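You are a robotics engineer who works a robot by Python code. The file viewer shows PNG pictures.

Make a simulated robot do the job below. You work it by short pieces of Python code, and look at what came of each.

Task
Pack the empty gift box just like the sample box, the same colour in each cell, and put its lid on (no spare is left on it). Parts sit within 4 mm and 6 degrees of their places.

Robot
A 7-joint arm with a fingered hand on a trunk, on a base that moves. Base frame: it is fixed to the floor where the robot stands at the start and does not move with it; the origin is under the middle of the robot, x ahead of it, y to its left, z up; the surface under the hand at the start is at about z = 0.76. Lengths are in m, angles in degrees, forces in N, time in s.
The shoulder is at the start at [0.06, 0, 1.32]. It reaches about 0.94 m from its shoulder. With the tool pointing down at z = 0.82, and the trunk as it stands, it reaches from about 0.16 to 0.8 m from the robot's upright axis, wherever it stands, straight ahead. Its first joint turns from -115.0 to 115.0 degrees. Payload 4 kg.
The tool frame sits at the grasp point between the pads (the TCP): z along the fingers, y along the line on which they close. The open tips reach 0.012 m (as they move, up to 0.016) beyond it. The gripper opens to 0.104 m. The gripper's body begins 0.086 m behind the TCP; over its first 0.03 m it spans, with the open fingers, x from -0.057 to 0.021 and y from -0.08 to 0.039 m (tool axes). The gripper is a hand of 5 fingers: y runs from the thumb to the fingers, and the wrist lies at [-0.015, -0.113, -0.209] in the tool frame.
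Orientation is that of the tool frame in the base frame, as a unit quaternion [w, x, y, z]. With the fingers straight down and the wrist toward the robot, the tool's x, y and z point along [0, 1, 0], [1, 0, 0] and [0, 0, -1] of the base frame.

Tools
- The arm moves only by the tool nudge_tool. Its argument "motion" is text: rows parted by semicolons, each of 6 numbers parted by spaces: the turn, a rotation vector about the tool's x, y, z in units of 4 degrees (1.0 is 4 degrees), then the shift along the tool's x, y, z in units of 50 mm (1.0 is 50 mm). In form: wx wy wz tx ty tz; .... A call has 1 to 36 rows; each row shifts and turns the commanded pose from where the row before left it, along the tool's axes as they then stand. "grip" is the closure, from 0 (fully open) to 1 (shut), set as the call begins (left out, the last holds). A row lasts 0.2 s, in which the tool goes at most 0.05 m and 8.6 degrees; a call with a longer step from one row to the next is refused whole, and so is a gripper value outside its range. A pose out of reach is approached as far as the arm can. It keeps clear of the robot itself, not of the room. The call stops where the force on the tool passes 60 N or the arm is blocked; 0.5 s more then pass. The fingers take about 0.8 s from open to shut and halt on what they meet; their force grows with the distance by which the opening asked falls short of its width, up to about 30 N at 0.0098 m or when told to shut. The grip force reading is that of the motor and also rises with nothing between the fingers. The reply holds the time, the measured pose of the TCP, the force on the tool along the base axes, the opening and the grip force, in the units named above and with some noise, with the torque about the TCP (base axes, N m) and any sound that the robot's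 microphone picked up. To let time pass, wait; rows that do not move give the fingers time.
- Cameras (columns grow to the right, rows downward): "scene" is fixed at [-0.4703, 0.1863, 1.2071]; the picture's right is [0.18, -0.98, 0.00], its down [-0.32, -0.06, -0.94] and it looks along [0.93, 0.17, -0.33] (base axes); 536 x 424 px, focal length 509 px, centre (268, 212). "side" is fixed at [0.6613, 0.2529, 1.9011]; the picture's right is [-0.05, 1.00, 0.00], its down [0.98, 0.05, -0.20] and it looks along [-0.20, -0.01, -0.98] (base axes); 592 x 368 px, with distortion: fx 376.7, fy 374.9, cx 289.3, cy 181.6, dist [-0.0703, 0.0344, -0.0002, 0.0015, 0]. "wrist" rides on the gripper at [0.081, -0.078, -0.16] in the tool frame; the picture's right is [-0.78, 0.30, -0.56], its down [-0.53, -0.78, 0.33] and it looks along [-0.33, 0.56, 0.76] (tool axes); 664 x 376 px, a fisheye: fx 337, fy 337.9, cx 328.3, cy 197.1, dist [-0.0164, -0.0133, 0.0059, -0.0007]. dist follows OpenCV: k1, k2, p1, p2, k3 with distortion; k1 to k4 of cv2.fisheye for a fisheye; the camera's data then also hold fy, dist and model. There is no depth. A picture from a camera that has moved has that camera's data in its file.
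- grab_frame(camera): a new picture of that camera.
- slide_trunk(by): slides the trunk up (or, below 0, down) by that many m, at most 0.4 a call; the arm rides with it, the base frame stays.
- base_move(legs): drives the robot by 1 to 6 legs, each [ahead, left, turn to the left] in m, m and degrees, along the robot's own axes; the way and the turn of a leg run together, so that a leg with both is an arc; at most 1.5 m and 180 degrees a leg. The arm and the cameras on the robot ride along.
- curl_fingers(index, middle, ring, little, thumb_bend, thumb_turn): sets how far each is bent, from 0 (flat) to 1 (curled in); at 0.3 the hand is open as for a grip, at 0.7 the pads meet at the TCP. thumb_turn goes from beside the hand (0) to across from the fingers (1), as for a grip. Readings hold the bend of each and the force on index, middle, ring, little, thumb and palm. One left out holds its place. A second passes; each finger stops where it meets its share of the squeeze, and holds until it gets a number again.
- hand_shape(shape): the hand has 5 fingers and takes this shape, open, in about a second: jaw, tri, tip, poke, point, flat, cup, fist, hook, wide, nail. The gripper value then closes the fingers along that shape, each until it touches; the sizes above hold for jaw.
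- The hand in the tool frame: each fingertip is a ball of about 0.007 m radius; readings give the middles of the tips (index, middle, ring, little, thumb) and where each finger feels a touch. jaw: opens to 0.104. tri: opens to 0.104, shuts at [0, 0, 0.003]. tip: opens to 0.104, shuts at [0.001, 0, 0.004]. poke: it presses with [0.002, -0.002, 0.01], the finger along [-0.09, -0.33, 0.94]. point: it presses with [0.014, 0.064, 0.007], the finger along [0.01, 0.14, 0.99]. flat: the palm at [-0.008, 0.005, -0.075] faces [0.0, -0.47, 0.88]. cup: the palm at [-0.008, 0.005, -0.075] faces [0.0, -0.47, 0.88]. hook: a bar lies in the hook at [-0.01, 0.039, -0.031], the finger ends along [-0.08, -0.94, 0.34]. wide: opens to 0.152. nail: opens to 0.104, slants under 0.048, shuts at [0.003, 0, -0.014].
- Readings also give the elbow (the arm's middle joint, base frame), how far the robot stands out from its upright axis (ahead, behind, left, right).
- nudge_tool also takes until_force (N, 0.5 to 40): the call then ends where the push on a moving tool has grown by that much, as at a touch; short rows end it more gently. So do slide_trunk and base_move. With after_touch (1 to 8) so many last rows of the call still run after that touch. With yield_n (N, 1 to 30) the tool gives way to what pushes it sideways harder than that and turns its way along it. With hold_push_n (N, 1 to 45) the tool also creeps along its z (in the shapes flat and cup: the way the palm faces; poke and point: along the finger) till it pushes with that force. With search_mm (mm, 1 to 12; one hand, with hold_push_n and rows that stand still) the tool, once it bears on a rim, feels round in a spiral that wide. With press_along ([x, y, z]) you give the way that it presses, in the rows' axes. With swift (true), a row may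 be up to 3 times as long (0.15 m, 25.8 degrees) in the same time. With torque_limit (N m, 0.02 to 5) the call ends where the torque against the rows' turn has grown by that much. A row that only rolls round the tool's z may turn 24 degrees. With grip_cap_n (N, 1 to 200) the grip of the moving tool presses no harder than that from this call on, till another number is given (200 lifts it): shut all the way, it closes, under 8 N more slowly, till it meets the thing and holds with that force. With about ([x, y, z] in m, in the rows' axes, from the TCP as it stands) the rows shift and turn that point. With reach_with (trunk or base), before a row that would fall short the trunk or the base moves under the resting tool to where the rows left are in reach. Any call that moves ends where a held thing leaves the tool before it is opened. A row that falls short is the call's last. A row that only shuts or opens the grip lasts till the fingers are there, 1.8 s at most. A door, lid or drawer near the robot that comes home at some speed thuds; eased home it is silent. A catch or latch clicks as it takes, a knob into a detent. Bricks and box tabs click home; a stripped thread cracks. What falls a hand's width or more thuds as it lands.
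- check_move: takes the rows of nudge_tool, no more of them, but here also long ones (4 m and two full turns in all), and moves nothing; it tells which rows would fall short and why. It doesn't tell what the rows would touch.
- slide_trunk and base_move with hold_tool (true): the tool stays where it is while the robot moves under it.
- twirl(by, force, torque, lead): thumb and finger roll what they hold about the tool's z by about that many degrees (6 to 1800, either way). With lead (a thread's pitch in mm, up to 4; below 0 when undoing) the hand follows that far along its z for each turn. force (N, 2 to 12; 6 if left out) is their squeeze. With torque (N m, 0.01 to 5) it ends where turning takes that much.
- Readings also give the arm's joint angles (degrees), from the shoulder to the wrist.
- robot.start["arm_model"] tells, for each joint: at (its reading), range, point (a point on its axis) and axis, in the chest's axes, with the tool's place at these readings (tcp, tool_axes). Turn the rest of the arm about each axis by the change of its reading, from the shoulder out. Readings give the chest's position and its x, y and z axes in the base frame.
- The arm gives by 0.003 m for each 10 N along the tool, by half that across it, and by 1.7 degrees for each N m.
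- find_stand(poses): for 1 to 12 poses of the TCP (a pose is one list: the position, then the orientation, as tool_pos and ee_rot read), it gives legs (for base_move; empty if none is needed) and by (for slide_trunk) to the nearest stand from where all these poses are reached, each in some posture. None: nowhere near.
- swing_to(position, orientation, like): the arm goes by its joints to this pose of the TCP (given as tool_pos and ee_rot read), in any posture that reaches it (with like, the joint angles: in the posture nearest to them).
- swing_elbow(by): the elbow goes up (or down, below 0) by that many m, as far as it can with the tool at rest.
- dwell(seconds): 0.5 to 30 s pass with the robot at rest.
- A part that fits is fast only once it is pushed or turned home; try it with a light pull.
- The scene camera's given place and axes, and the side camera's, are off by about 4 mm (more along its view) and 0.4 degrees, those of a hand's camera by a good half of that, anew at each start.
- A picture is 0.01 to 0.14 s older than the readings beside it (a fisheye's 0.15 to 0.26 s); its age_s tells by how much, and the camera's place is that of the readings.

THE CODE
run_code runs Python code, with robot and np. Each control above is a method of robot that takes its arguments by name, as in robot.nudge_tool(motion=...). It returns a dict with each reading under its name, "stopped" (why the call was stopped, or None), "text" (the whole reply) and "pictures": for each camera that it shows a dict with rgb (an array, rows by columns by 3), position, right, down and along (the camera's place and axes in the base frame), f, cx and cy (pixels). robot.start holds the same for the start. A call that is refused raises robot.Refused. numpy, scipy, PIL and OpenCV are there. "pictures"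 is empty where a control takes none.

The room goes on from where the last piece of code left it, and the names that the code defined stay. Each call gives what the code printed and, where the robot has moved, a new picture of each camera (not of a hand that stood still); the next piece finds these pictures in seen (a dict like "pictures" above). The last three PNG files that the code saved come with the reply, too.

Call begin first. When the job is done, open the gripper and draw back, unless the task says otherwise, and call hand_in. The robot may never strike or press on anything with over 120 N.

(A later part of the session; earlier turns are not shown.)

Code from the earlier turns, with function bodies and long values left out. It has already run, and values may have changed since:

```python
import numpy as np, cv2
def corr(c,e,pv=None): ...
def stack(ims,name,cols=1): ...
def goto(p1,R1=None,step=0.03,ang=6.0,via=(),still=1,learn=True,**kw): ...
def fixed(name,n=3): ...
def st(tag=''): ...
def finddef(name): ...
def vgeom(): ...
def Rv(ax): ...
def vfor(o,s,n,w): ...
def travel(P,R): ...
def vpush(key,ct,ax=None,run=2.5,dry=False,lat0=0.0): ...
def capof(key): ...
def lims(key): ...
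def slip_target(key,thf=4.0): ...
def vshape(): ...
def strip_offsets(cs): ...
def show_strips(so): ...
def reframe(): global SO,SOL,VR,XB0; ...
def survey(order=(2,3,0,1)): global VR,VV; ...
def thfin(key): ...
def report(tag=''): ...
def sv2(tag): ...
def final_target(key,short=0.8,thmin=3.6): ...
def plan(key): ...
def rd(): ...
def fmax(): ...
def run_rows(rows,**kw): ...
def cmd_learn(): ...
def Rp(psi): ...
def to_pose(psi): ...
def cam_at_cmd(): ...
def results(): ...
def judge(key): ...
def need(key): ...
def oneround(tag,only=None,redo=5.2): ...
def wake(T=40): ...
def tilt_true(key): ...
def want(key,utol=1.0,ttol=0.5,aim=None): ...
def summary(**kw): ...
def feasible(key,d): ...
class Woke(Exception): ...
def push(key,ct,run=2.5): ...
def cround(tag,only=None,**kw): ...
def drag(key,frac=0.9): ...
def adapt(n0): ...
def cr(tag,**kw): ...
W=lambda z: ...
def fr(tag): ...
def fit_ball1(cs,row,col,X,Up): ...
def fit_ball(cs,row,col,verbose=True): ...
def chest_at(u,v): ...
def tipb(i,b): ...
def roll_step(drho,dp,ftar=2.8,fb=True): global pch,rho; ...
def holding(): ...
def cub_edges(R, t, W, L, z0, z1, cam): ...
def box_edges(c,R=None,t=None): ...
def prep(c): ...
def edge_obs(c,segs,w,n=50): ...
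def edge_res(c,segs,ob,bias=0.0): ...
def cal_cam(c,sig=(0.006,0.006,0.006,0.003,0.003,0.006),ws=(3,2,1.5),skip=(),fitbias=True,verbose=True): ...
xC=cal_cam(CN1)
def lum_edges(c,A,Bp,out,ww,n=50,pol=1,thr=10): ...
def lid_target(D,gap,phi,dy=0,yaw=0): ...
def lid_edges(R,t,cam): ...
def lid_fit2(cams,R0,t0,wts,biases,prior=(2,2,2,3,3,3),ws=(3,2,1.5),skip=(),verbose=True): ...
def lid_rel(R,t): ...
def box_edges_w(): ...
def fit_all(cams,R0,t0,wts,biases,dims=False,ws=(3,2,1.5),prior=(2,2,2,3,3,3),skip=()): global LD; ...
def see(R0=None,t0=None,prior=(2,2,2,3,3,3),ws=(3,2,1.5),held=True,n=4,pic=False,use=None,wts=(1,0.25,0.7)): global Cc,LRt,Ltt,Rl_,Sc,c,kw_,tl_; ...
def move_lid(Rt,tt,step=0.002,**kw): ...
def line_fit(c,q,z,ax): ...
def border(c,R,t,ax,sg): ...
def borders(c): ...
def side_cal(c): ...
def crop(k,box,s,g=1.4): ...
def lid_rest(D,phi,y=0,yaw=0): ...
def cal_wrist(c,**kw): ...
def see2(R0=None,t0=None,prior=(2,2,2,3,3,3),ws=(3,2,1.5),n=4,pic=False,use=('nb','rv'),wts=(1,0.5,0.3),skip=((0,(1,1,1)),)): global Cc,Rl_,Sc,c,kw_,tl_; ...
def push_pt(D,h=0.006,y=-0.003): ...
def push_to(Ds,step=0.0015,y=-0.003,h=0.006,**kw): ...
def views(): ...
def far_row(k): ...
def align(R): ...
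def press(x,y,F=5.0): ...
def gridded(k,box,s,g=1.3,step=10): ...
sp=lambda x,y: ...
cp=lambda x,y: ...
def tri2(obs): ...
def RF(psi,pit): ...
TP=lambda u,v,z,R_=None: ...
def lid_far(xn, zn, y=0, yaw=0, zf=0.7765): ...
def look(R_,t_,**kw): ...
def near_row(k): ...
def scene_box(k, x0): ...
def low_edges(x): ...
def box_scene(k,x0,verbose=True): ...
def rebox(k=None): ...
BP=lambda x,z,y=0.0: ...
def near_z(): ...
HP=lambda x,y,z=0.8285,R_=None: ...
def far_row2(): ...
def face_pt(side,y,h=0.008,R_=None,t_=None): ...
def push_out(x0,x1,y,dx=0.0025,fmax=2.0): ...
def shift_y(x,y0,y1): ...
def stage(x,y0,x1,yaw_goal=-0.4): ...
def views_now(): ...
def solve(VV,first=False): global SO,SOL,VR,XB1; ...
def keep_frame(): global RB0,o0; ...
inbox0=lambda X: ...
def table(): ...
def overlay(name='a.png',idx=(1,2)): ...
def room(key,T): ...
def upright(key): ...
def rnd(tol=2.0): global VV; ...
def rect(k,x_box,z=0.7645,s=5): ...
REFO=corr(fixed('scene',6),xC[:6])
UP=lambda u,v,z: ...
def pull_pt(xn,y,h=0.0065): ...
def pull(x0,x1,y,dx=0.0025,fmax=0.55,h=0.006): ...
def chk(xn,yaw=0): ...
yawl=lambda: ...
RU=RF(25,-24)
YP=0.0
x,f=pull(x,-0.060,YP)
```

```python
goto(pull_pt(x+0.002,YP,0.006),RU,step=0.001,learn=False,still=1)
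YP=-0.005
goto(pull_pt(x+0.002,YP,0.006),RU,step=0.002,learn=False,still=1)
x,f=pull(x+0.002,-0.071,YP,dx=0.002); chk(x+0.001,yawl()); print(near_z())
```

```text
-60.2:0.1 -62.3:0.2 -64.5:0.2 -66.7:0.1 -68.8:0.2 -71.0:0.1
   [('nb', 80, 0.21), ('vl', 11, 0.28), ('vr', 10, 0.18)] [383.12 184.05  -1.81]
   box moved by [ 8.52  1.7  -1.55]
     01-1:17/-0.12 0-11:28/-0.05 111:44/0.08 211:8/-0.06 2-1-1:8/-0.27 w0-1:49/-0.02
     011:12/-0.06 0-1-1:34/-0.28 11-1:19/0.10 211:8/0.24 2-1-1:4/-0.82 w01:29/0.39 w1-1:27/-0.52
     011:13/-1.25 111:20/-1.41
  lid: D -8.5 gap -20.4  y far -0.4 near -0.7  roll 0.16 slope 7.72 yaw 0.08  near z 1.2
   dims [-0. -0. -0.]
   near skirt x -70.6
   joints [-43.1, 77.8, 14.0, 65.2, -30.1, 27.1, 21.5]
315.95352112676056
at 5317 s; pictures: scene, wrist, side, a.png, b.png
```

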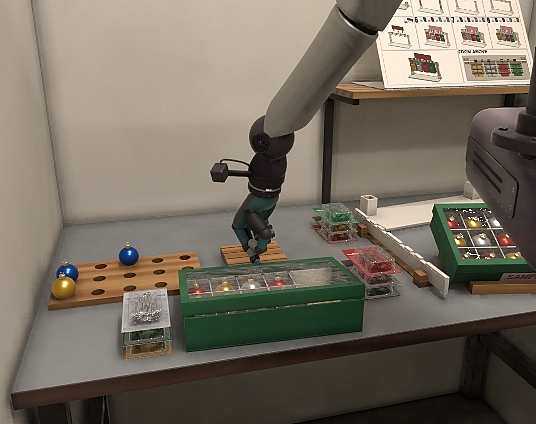

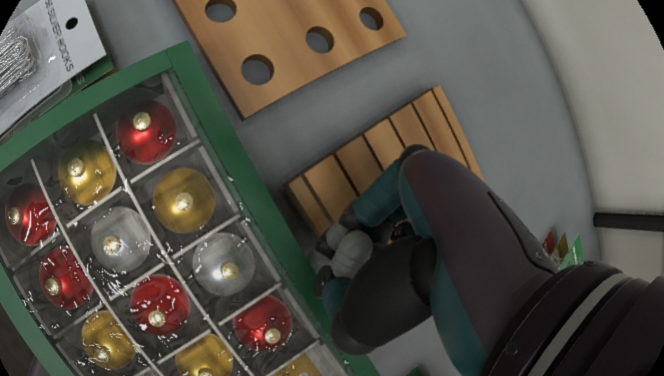

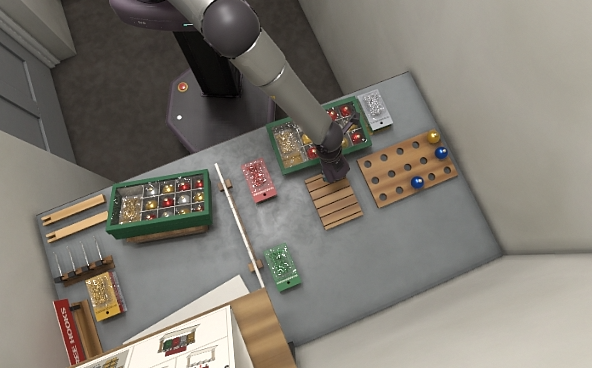

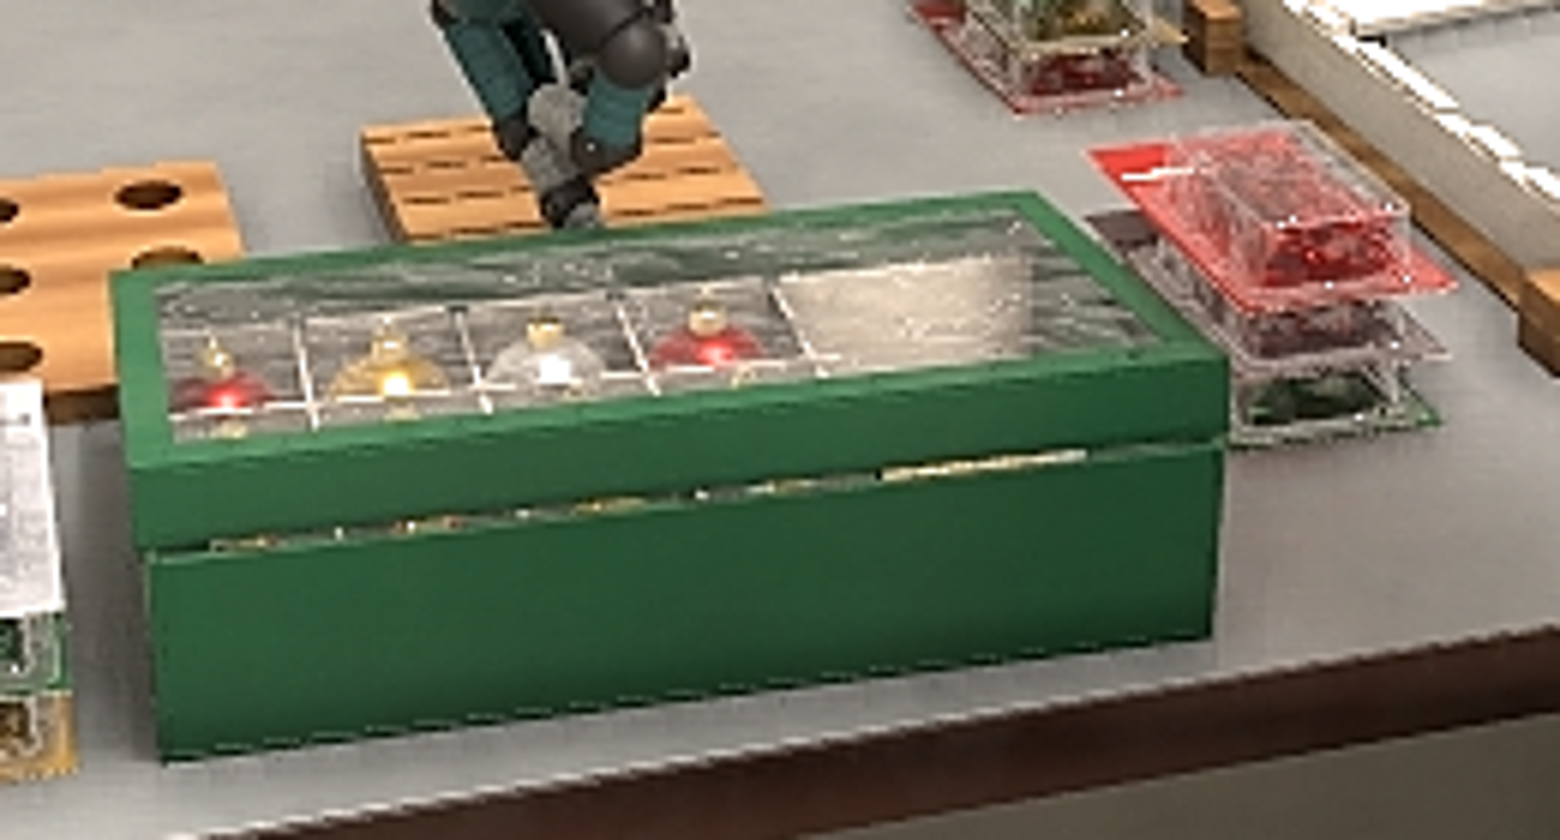

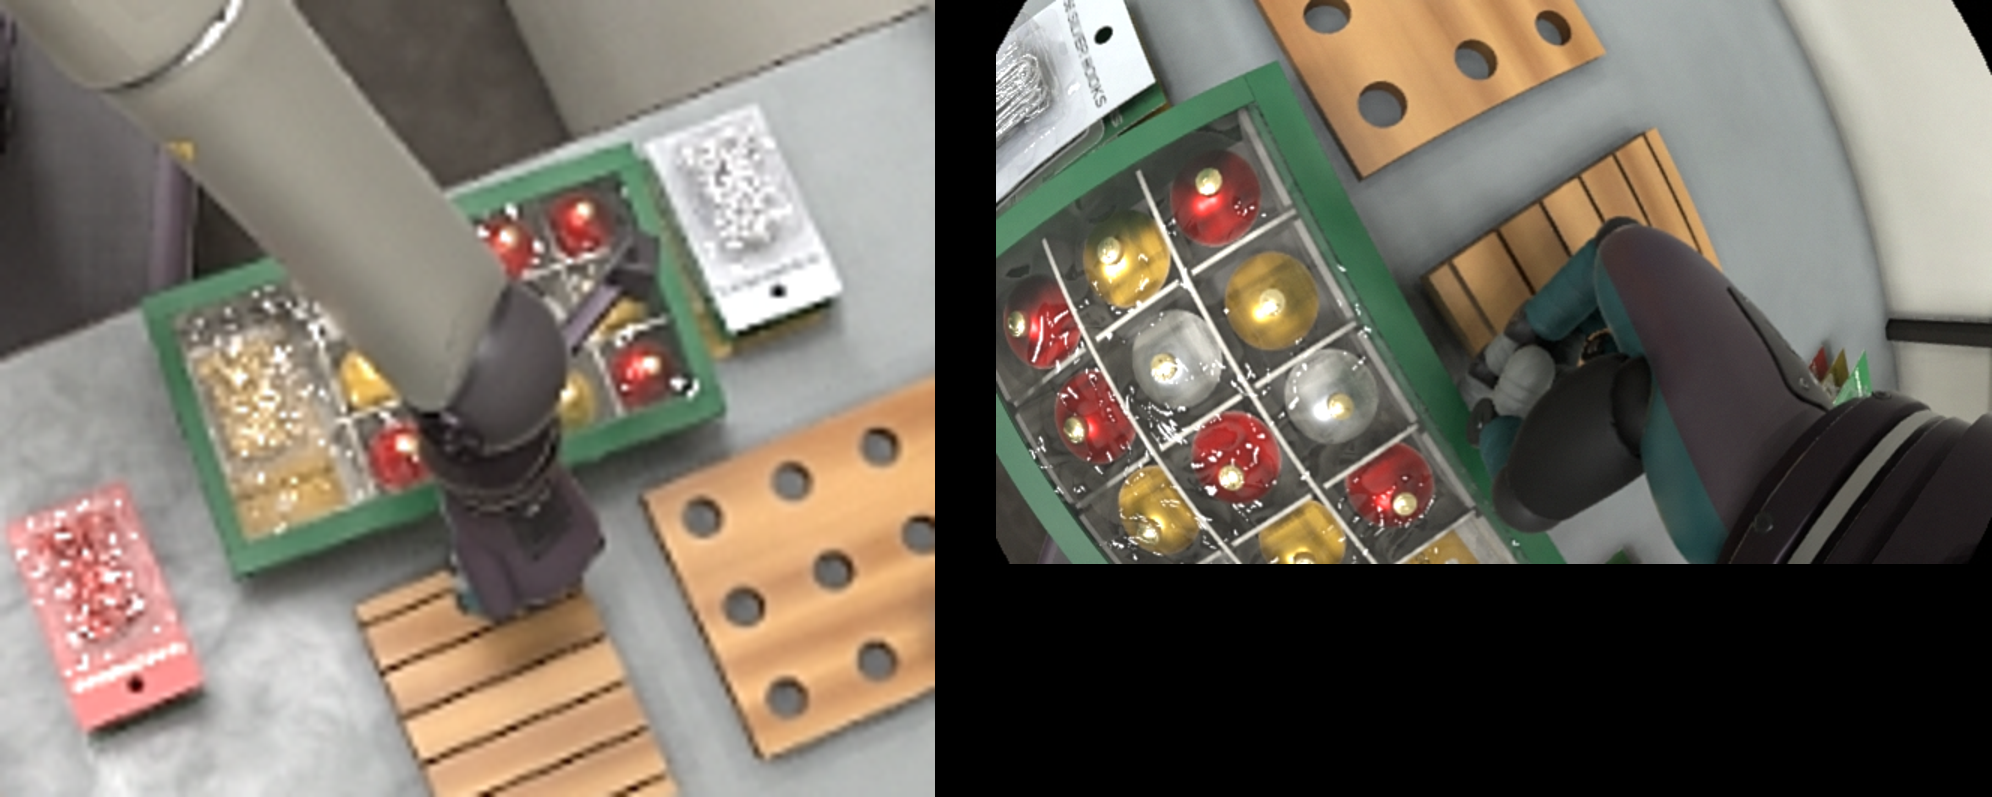

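```python
def winrow():
    k=corr(fixed('scene',1),xC[:6]); im=k['rgb'].astype(float); out=[]
    for c0,c1,r0,r1 in [(196,216,288,310),(255,275,284,305),(315,335,279,299)]:
        g=im[r0:r1,c0:c1]; ng=np.clip((g[...,0]/(g[...,1]+1)-0.6)/0.3,0,1); out.append(r0+ng.mean(1).sum())
    return np.array(out)
goto(pull_pt(x+0.0015,YP,0.006),RU,step=0.001,learn=False,still=1)
YP=-0.002
goto(pull_pt(x+0.0015,YP,0.006),RU,step=0.002,learn=False,still=1)
w0=winrow(); print(w0.round(1))
for xx in [-0.071,-0.072,-0.073,-0.074,-0.075,-0.076]:
    r=goto(pull_pt(xx,YP,0.006),RU,step=0.0007,learn=False,still=2); x=xx; f=r['finger forces'][0]
    w=winrow(); print('%.1f'%(x*1000),r['finger forces'],(w-w0).round(1))
    if f>0.5 or (w-w0).max()>3.5: break
    w0=w
chk(x+0.001,yawl())
```

```text
[298.2 291.9 286.6]
-71.0 [0.1, 0.0, 0.0, 0.1, 0.1, 0.0] [0.  0.1 0.2]
-72.0 [0.1, 0.1, 0.0, 0.0, 0.1, 0.0] [0.3 0.3 0.2]
-73.0 [0.2, 0.0, 0.1, 0.1, 0.0, 0.1] [0.1 0.1 0.1]
-74.0 [0.2, 0.1, 0.1, 0.0, 0.0, 0.0] [0.4 0.4 0.4]
-75.0 [0.2, 0.1, 0.0, 0.0, 0.0, 0.0] [0.2 0.3 0.3]
-76.0 [0.2, 0.0, 0.0, 0.1, 0.1, 0.1] [0.3 0.3 0.3]
   [('nb', 80, 0.2), ('vl', 11, 0.29), ('vr', 10, 0.21)] [383.12 184.14  -1.8 ]
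   box moved by [ 8.52  1.79 -1.55]
     01-1:19/-0.01 0-11:26/-0.06 111:46/0.00 211:8/0.09 2-1-1:8/-0.01 w0-1:49/-0.02
     011:13/0.17 0-1-1:34/-0.18 11-1:18/-0.32 211:8/0.17 w01:29/0.27 w1-1:28/-0.51
     011:12/-1.25 111:21/-2.05
  lid: D -4.4 gap -20.1  y far -0.0 near -0.2  roll 0.07 slope 7.54 yaw 0.06  near z 1.1
   dims [-0.  0. -0.]
   near skirt x -74.8
   joints [-43.7, 77.5, 13.6, 65.9, -30.0, 26.6, 22.3]
at 5325 s; pictures: scene, wrist, side, a.png, b.png
```

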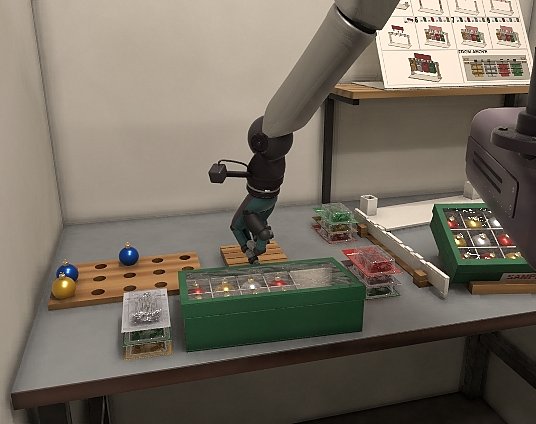

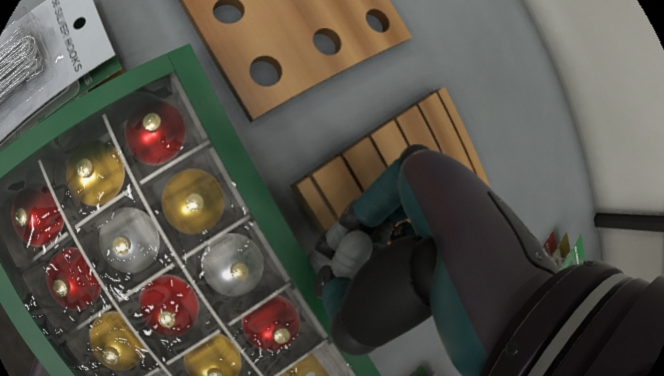

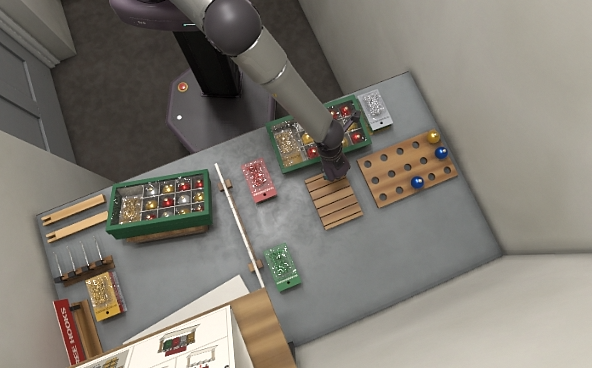

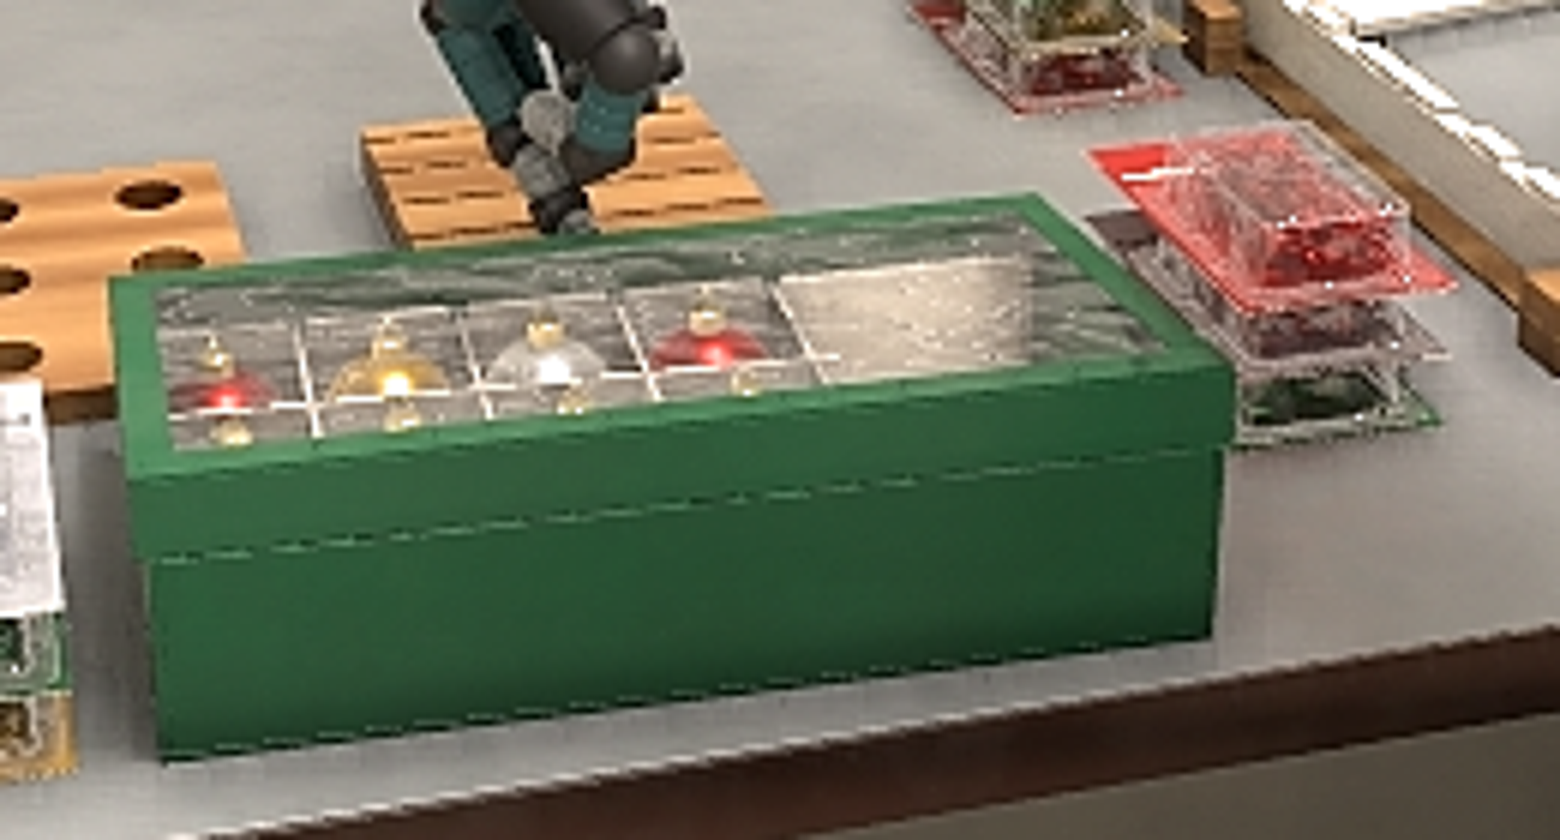

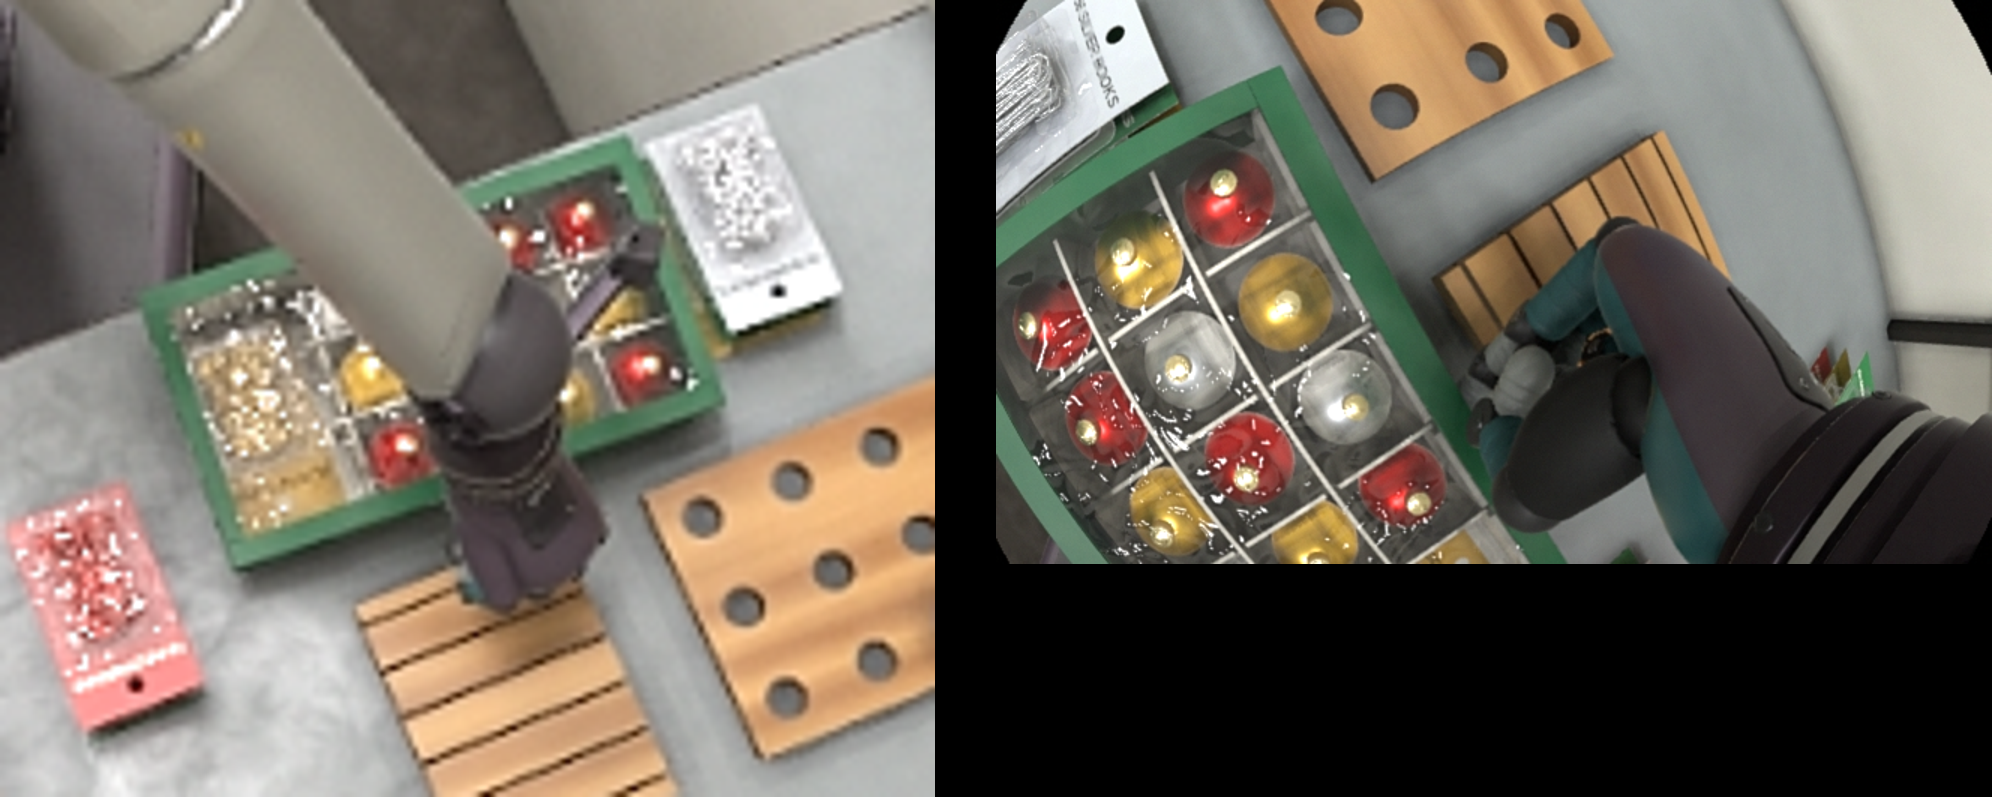

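```python
w0=winrow(); print(w0.round(1))
for xx in np.arange(-0.0766,-0.0825,-0.0006):
    r=goto(pull_pt(xx,YP,0.006),RU,step=0.0007,learn=False,still=3); x=xx; f=r['finger forces'][0]
    w=winrow(); print('%.1f'%(x*1000),r['finger forces'],(w-w0).round(1),r.get('sound'))
    if f>0.45 or (w-w0).max()>1.5: break
    w0=w
print(r['text'][-400:])
crop(fixed('scene',2),(160,225,420,365),6).save('a.png')
```

```text
[299.6 293.3 288. ]
-76.6 [0.0, 0.0, 0.0, 0.0, 0.1, 0.0] [0. 0. 0.] None
-77.2 [0.2, 0.0, 0.1, 0.0, 0.1, 0.0] [0.2 0.2 0.3] None
-77.8 [0.1, 0.0, 0.0, 0.1, 0.0, 0.0] [0.4 0.4 0.4] None
-78.4 [0.0, 0.0, 0.0, 0.0, 0.0, 0.0] [7.4 7.5 7.1] None
7.1, 13.4, 66.5, -30.0, 26.3, 22.6]
elbow: [0.2631, 0.1295, 1.329]
joints allow a turn about the tool's z of: [80.0, -80.0]
trunk travel left (down, up): [-0.831, 0.159]
robot x, y, heading: [-0.0417, -0.1043, -0.1]
stands out: [0.489, 0.276, 0.525, 0.276]
chest position: [-0.0396, -0.1028, 1.2485]
chest axes: [[1.0, 0.0009, -0.0015], [-0.0009, 1.0, -0.0023], [0.0015, 0.0023, 1.0]]
stops so far: 1
at 5328 s; pictures: scene, wrist, side, a.png
```

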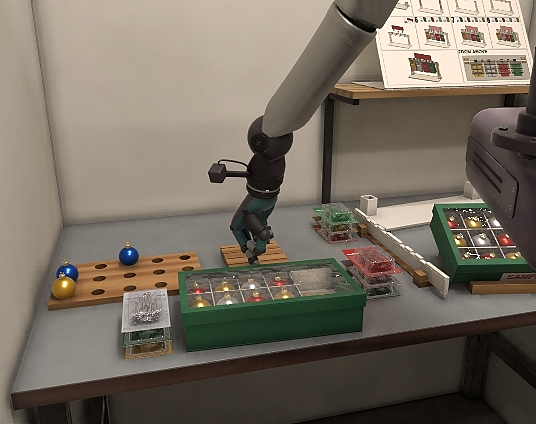

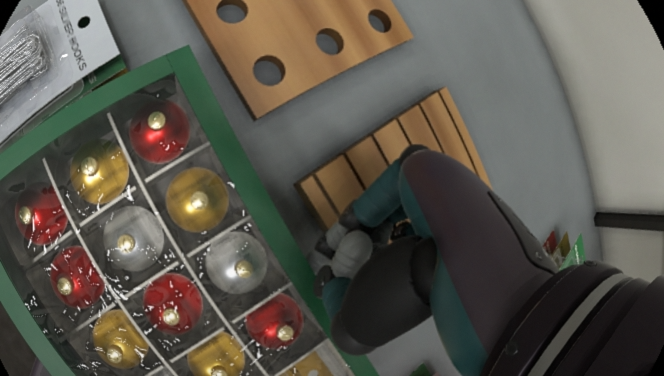

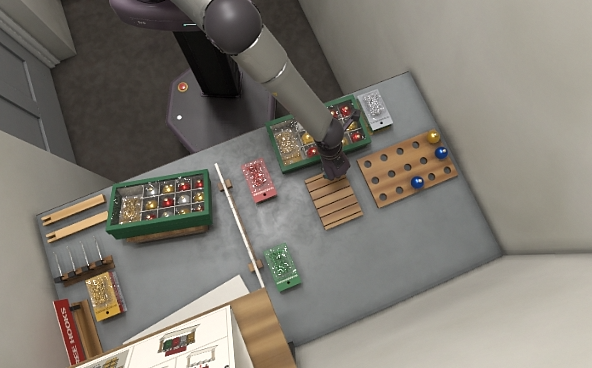

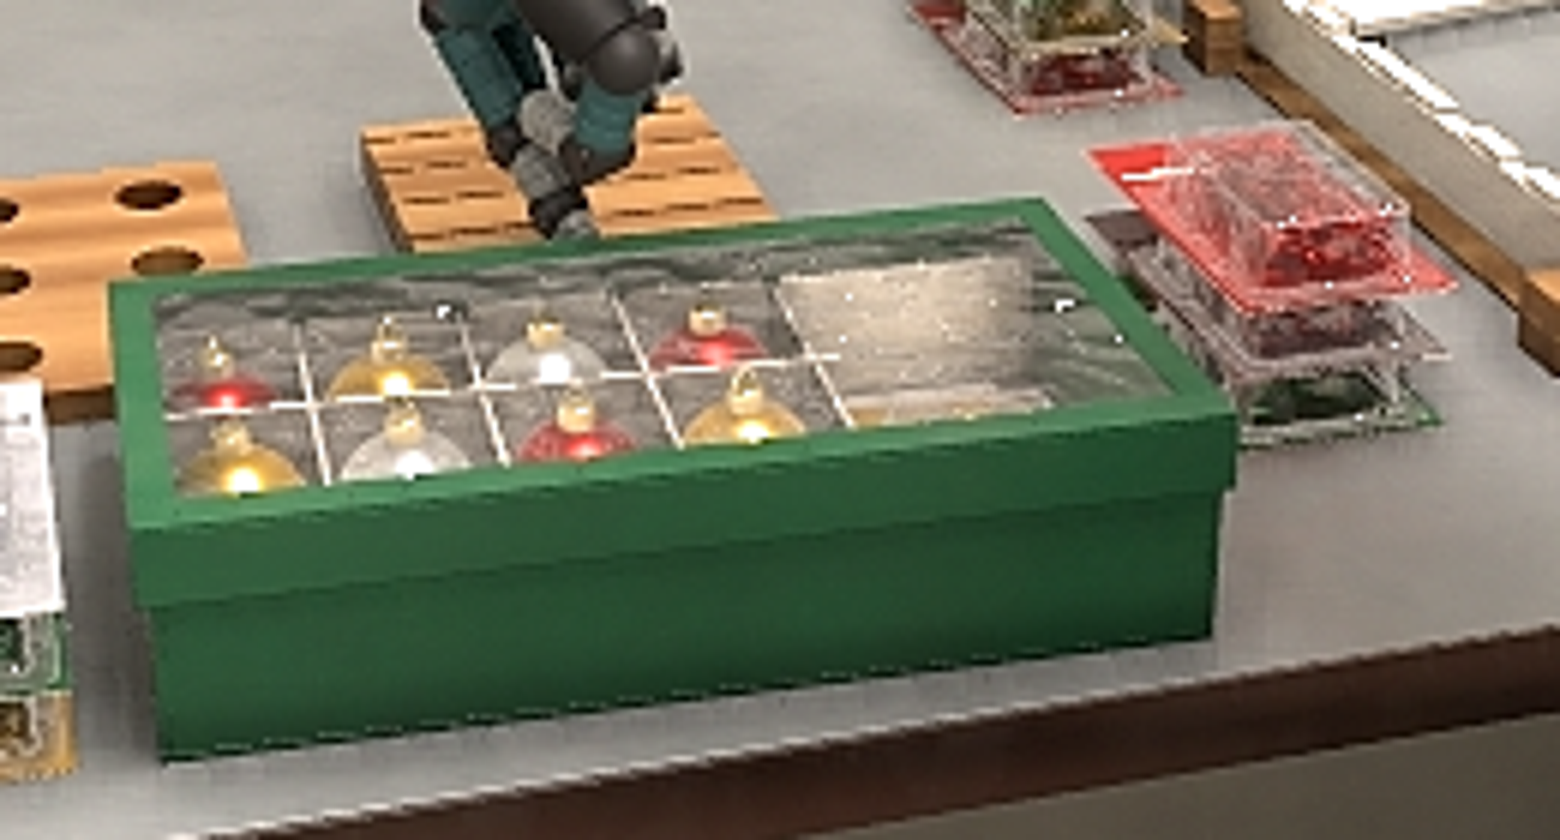

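```python
pb=pull_pt(x+0.016,YP,0.006)
goto(pb,RU,step=0.002,learn=False,still=1)
goto(pb+np.array([0,0,0.05]),RU,step=0.01,learn=False,still=2)
st()
xr=rebox(); look(*lid_target(0,-0.019,0))
```

```text
index at [490.1 179.2 857.4] F [-0.1  0.3  0.1] ff [0.1, 0.0, 0.0, 0.1, 0.1, 0.0] bend [0.71, 0.93, 0.95, 0.96, 1.0, 1.0]  
   [('nb', 80, 0.2), ('vl', 11, 0.62), ('vr', 10, 0.19)] [383.1  184.1   -1.78]
   box moved by [ 8.49  1.75 -1.53]
     01-1:19/-0.08 0-11:29/0.00 111:49/-0.01 211:8/0.04 2-1-1:7/-0.11 w0-1:50/-0.01
     011:14/0.33 0-1-1:33/0.00 11-1:14/-0.22 211:8/0.21 w01:25/0.30 w1-1:27/-0.51
     011:42/0.69 111:19/-1.53 w01:23/1.53
  lid: D -2.1 gap -19.1  y far 0.4 near 0.3  roll 0.09 slope -0.14 yaw 0.04  near z -19.5
   dims [-0.  0. -0.]
   near skirt x -78.5
at 5332 s; pictures: scene, wrist, side, a.png, b.png
```

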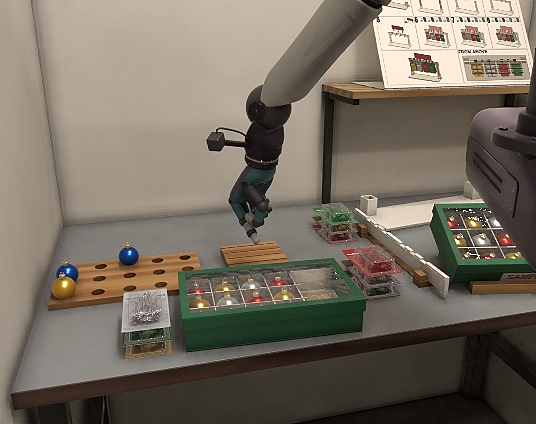

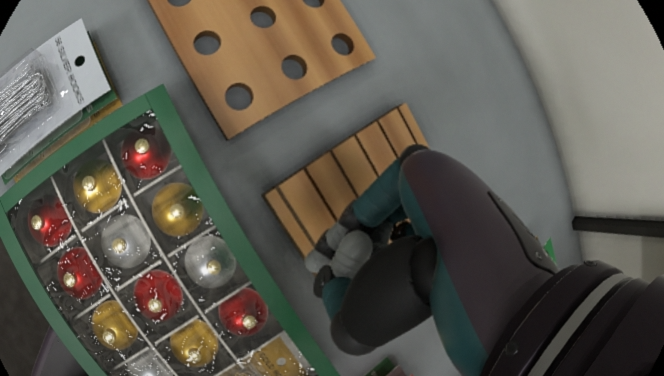

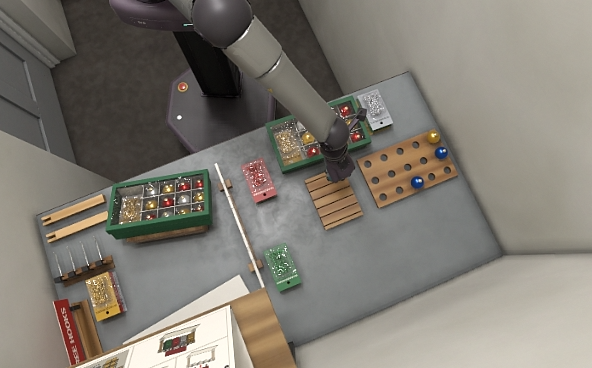

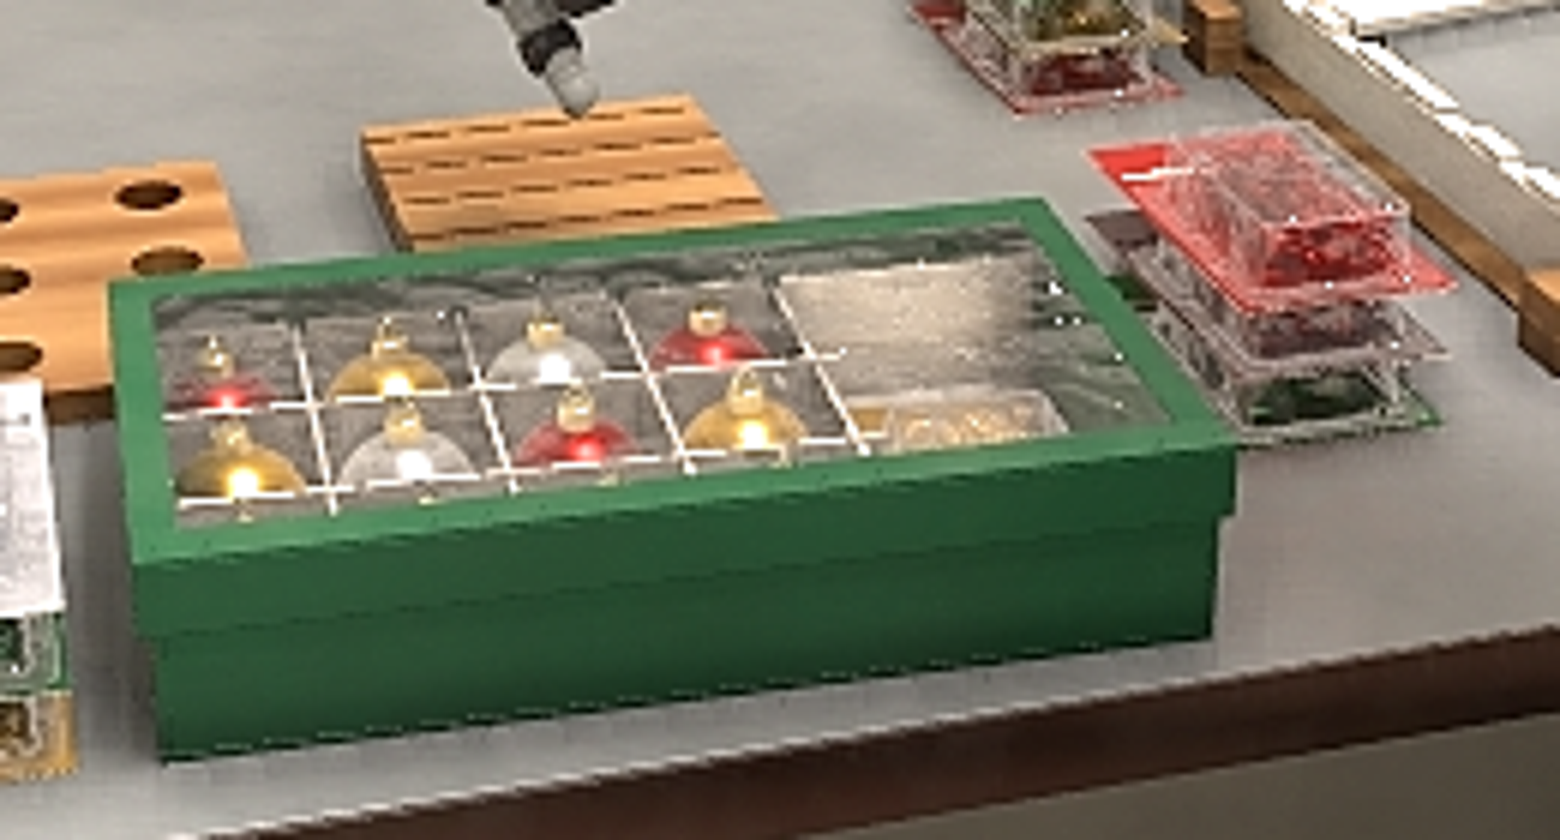

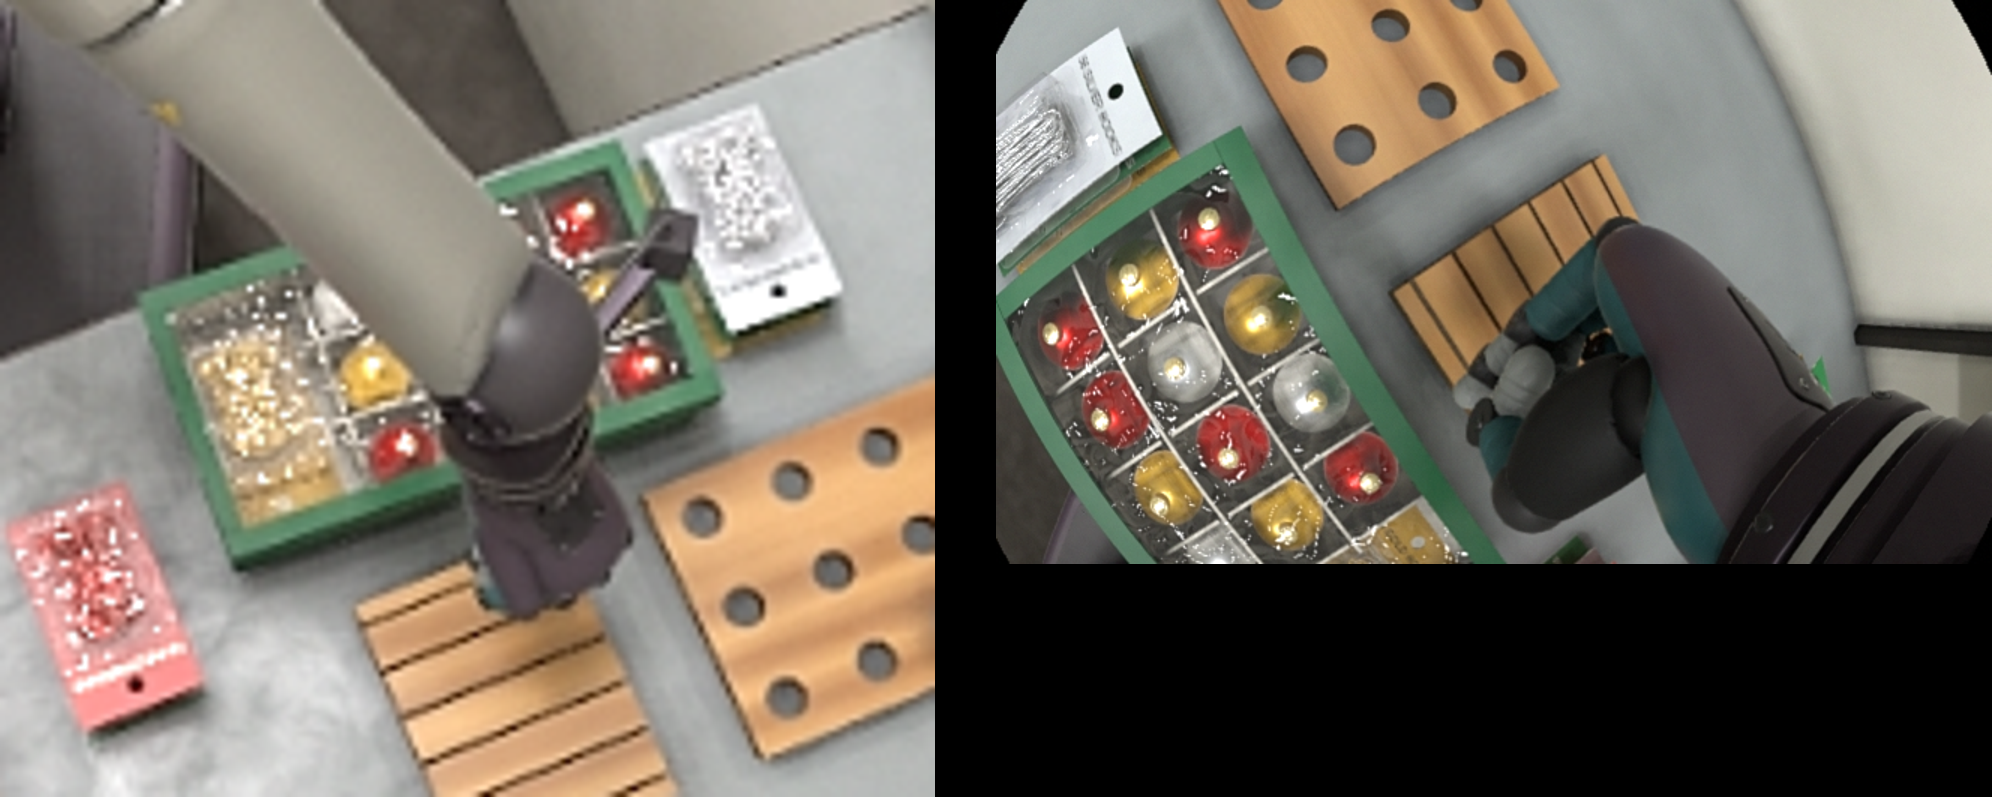

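```python
for n in ['views_now','solve','table','overlay']:
    print(finddef(n))
print(type(REFO), list(REFO.keys()) if isinstance(REFO,dict) else np.shape(REFO))
now=fixed('scene',4)
ref=REFO
stack([crop(ref,(178,268,345,318),11),crop(now,(178,268,345,318),11)],'a.png',1)
```

```text
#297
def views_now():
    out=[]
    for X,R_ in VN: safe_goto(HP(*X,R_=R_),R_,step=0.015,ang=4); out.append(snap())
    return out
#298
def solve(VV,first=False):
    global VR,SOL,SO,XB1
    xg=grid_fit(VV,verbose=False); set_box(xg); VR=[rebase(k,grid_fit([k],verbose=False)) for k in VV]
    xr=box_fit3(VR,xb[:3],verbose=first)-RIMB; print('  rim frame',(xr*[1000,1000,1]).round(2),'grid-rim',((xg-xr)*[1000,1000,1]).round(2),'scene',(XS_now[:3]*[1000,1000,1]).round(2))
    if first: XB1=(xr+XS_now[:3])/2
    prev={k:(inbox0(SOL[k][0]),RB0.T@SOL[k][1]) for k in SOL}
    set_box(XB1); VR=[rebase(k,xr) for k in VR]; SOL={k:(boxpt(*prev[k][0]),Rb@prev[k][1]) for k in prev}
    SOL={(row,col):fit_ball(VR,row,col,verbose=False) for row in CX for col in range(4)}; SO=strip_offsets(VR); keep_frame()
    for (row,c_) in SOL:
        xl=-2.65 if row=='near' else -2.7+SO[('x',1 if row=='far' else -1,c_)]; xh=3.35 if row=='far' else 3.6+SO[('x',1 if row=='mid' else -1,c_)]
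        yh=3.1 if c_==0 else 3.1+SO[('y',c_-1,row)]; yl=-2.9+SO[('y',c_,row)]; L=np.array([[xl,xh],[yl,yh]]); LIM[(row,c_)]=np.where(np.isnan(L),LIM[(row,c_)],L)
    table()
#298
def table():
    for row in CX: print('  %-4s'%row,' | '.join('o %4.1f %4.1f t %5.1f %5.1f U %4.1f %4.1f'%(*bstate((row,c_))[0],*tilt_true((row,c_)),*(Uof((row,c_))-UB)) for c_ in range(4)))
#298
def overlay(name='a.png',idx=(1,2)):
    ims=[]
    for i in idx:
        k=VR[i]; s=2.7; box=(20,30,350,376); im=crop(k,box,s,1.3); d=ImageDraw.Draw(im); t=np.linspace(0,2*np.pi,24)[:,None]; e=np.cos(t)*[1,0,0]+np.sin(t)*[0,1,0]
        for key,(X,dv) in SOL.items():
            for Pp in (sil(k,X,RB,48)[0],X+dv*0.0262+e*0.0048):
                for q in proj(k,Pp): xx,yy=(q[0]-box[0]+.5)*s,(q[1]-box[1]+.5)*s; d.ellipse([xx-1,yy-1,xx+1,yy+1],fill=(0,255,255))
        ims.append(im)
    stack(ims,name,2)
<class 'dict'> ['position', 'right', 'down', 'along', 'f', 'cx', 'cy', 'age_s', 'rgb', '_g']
at 5332 s; pictures: a.png
```

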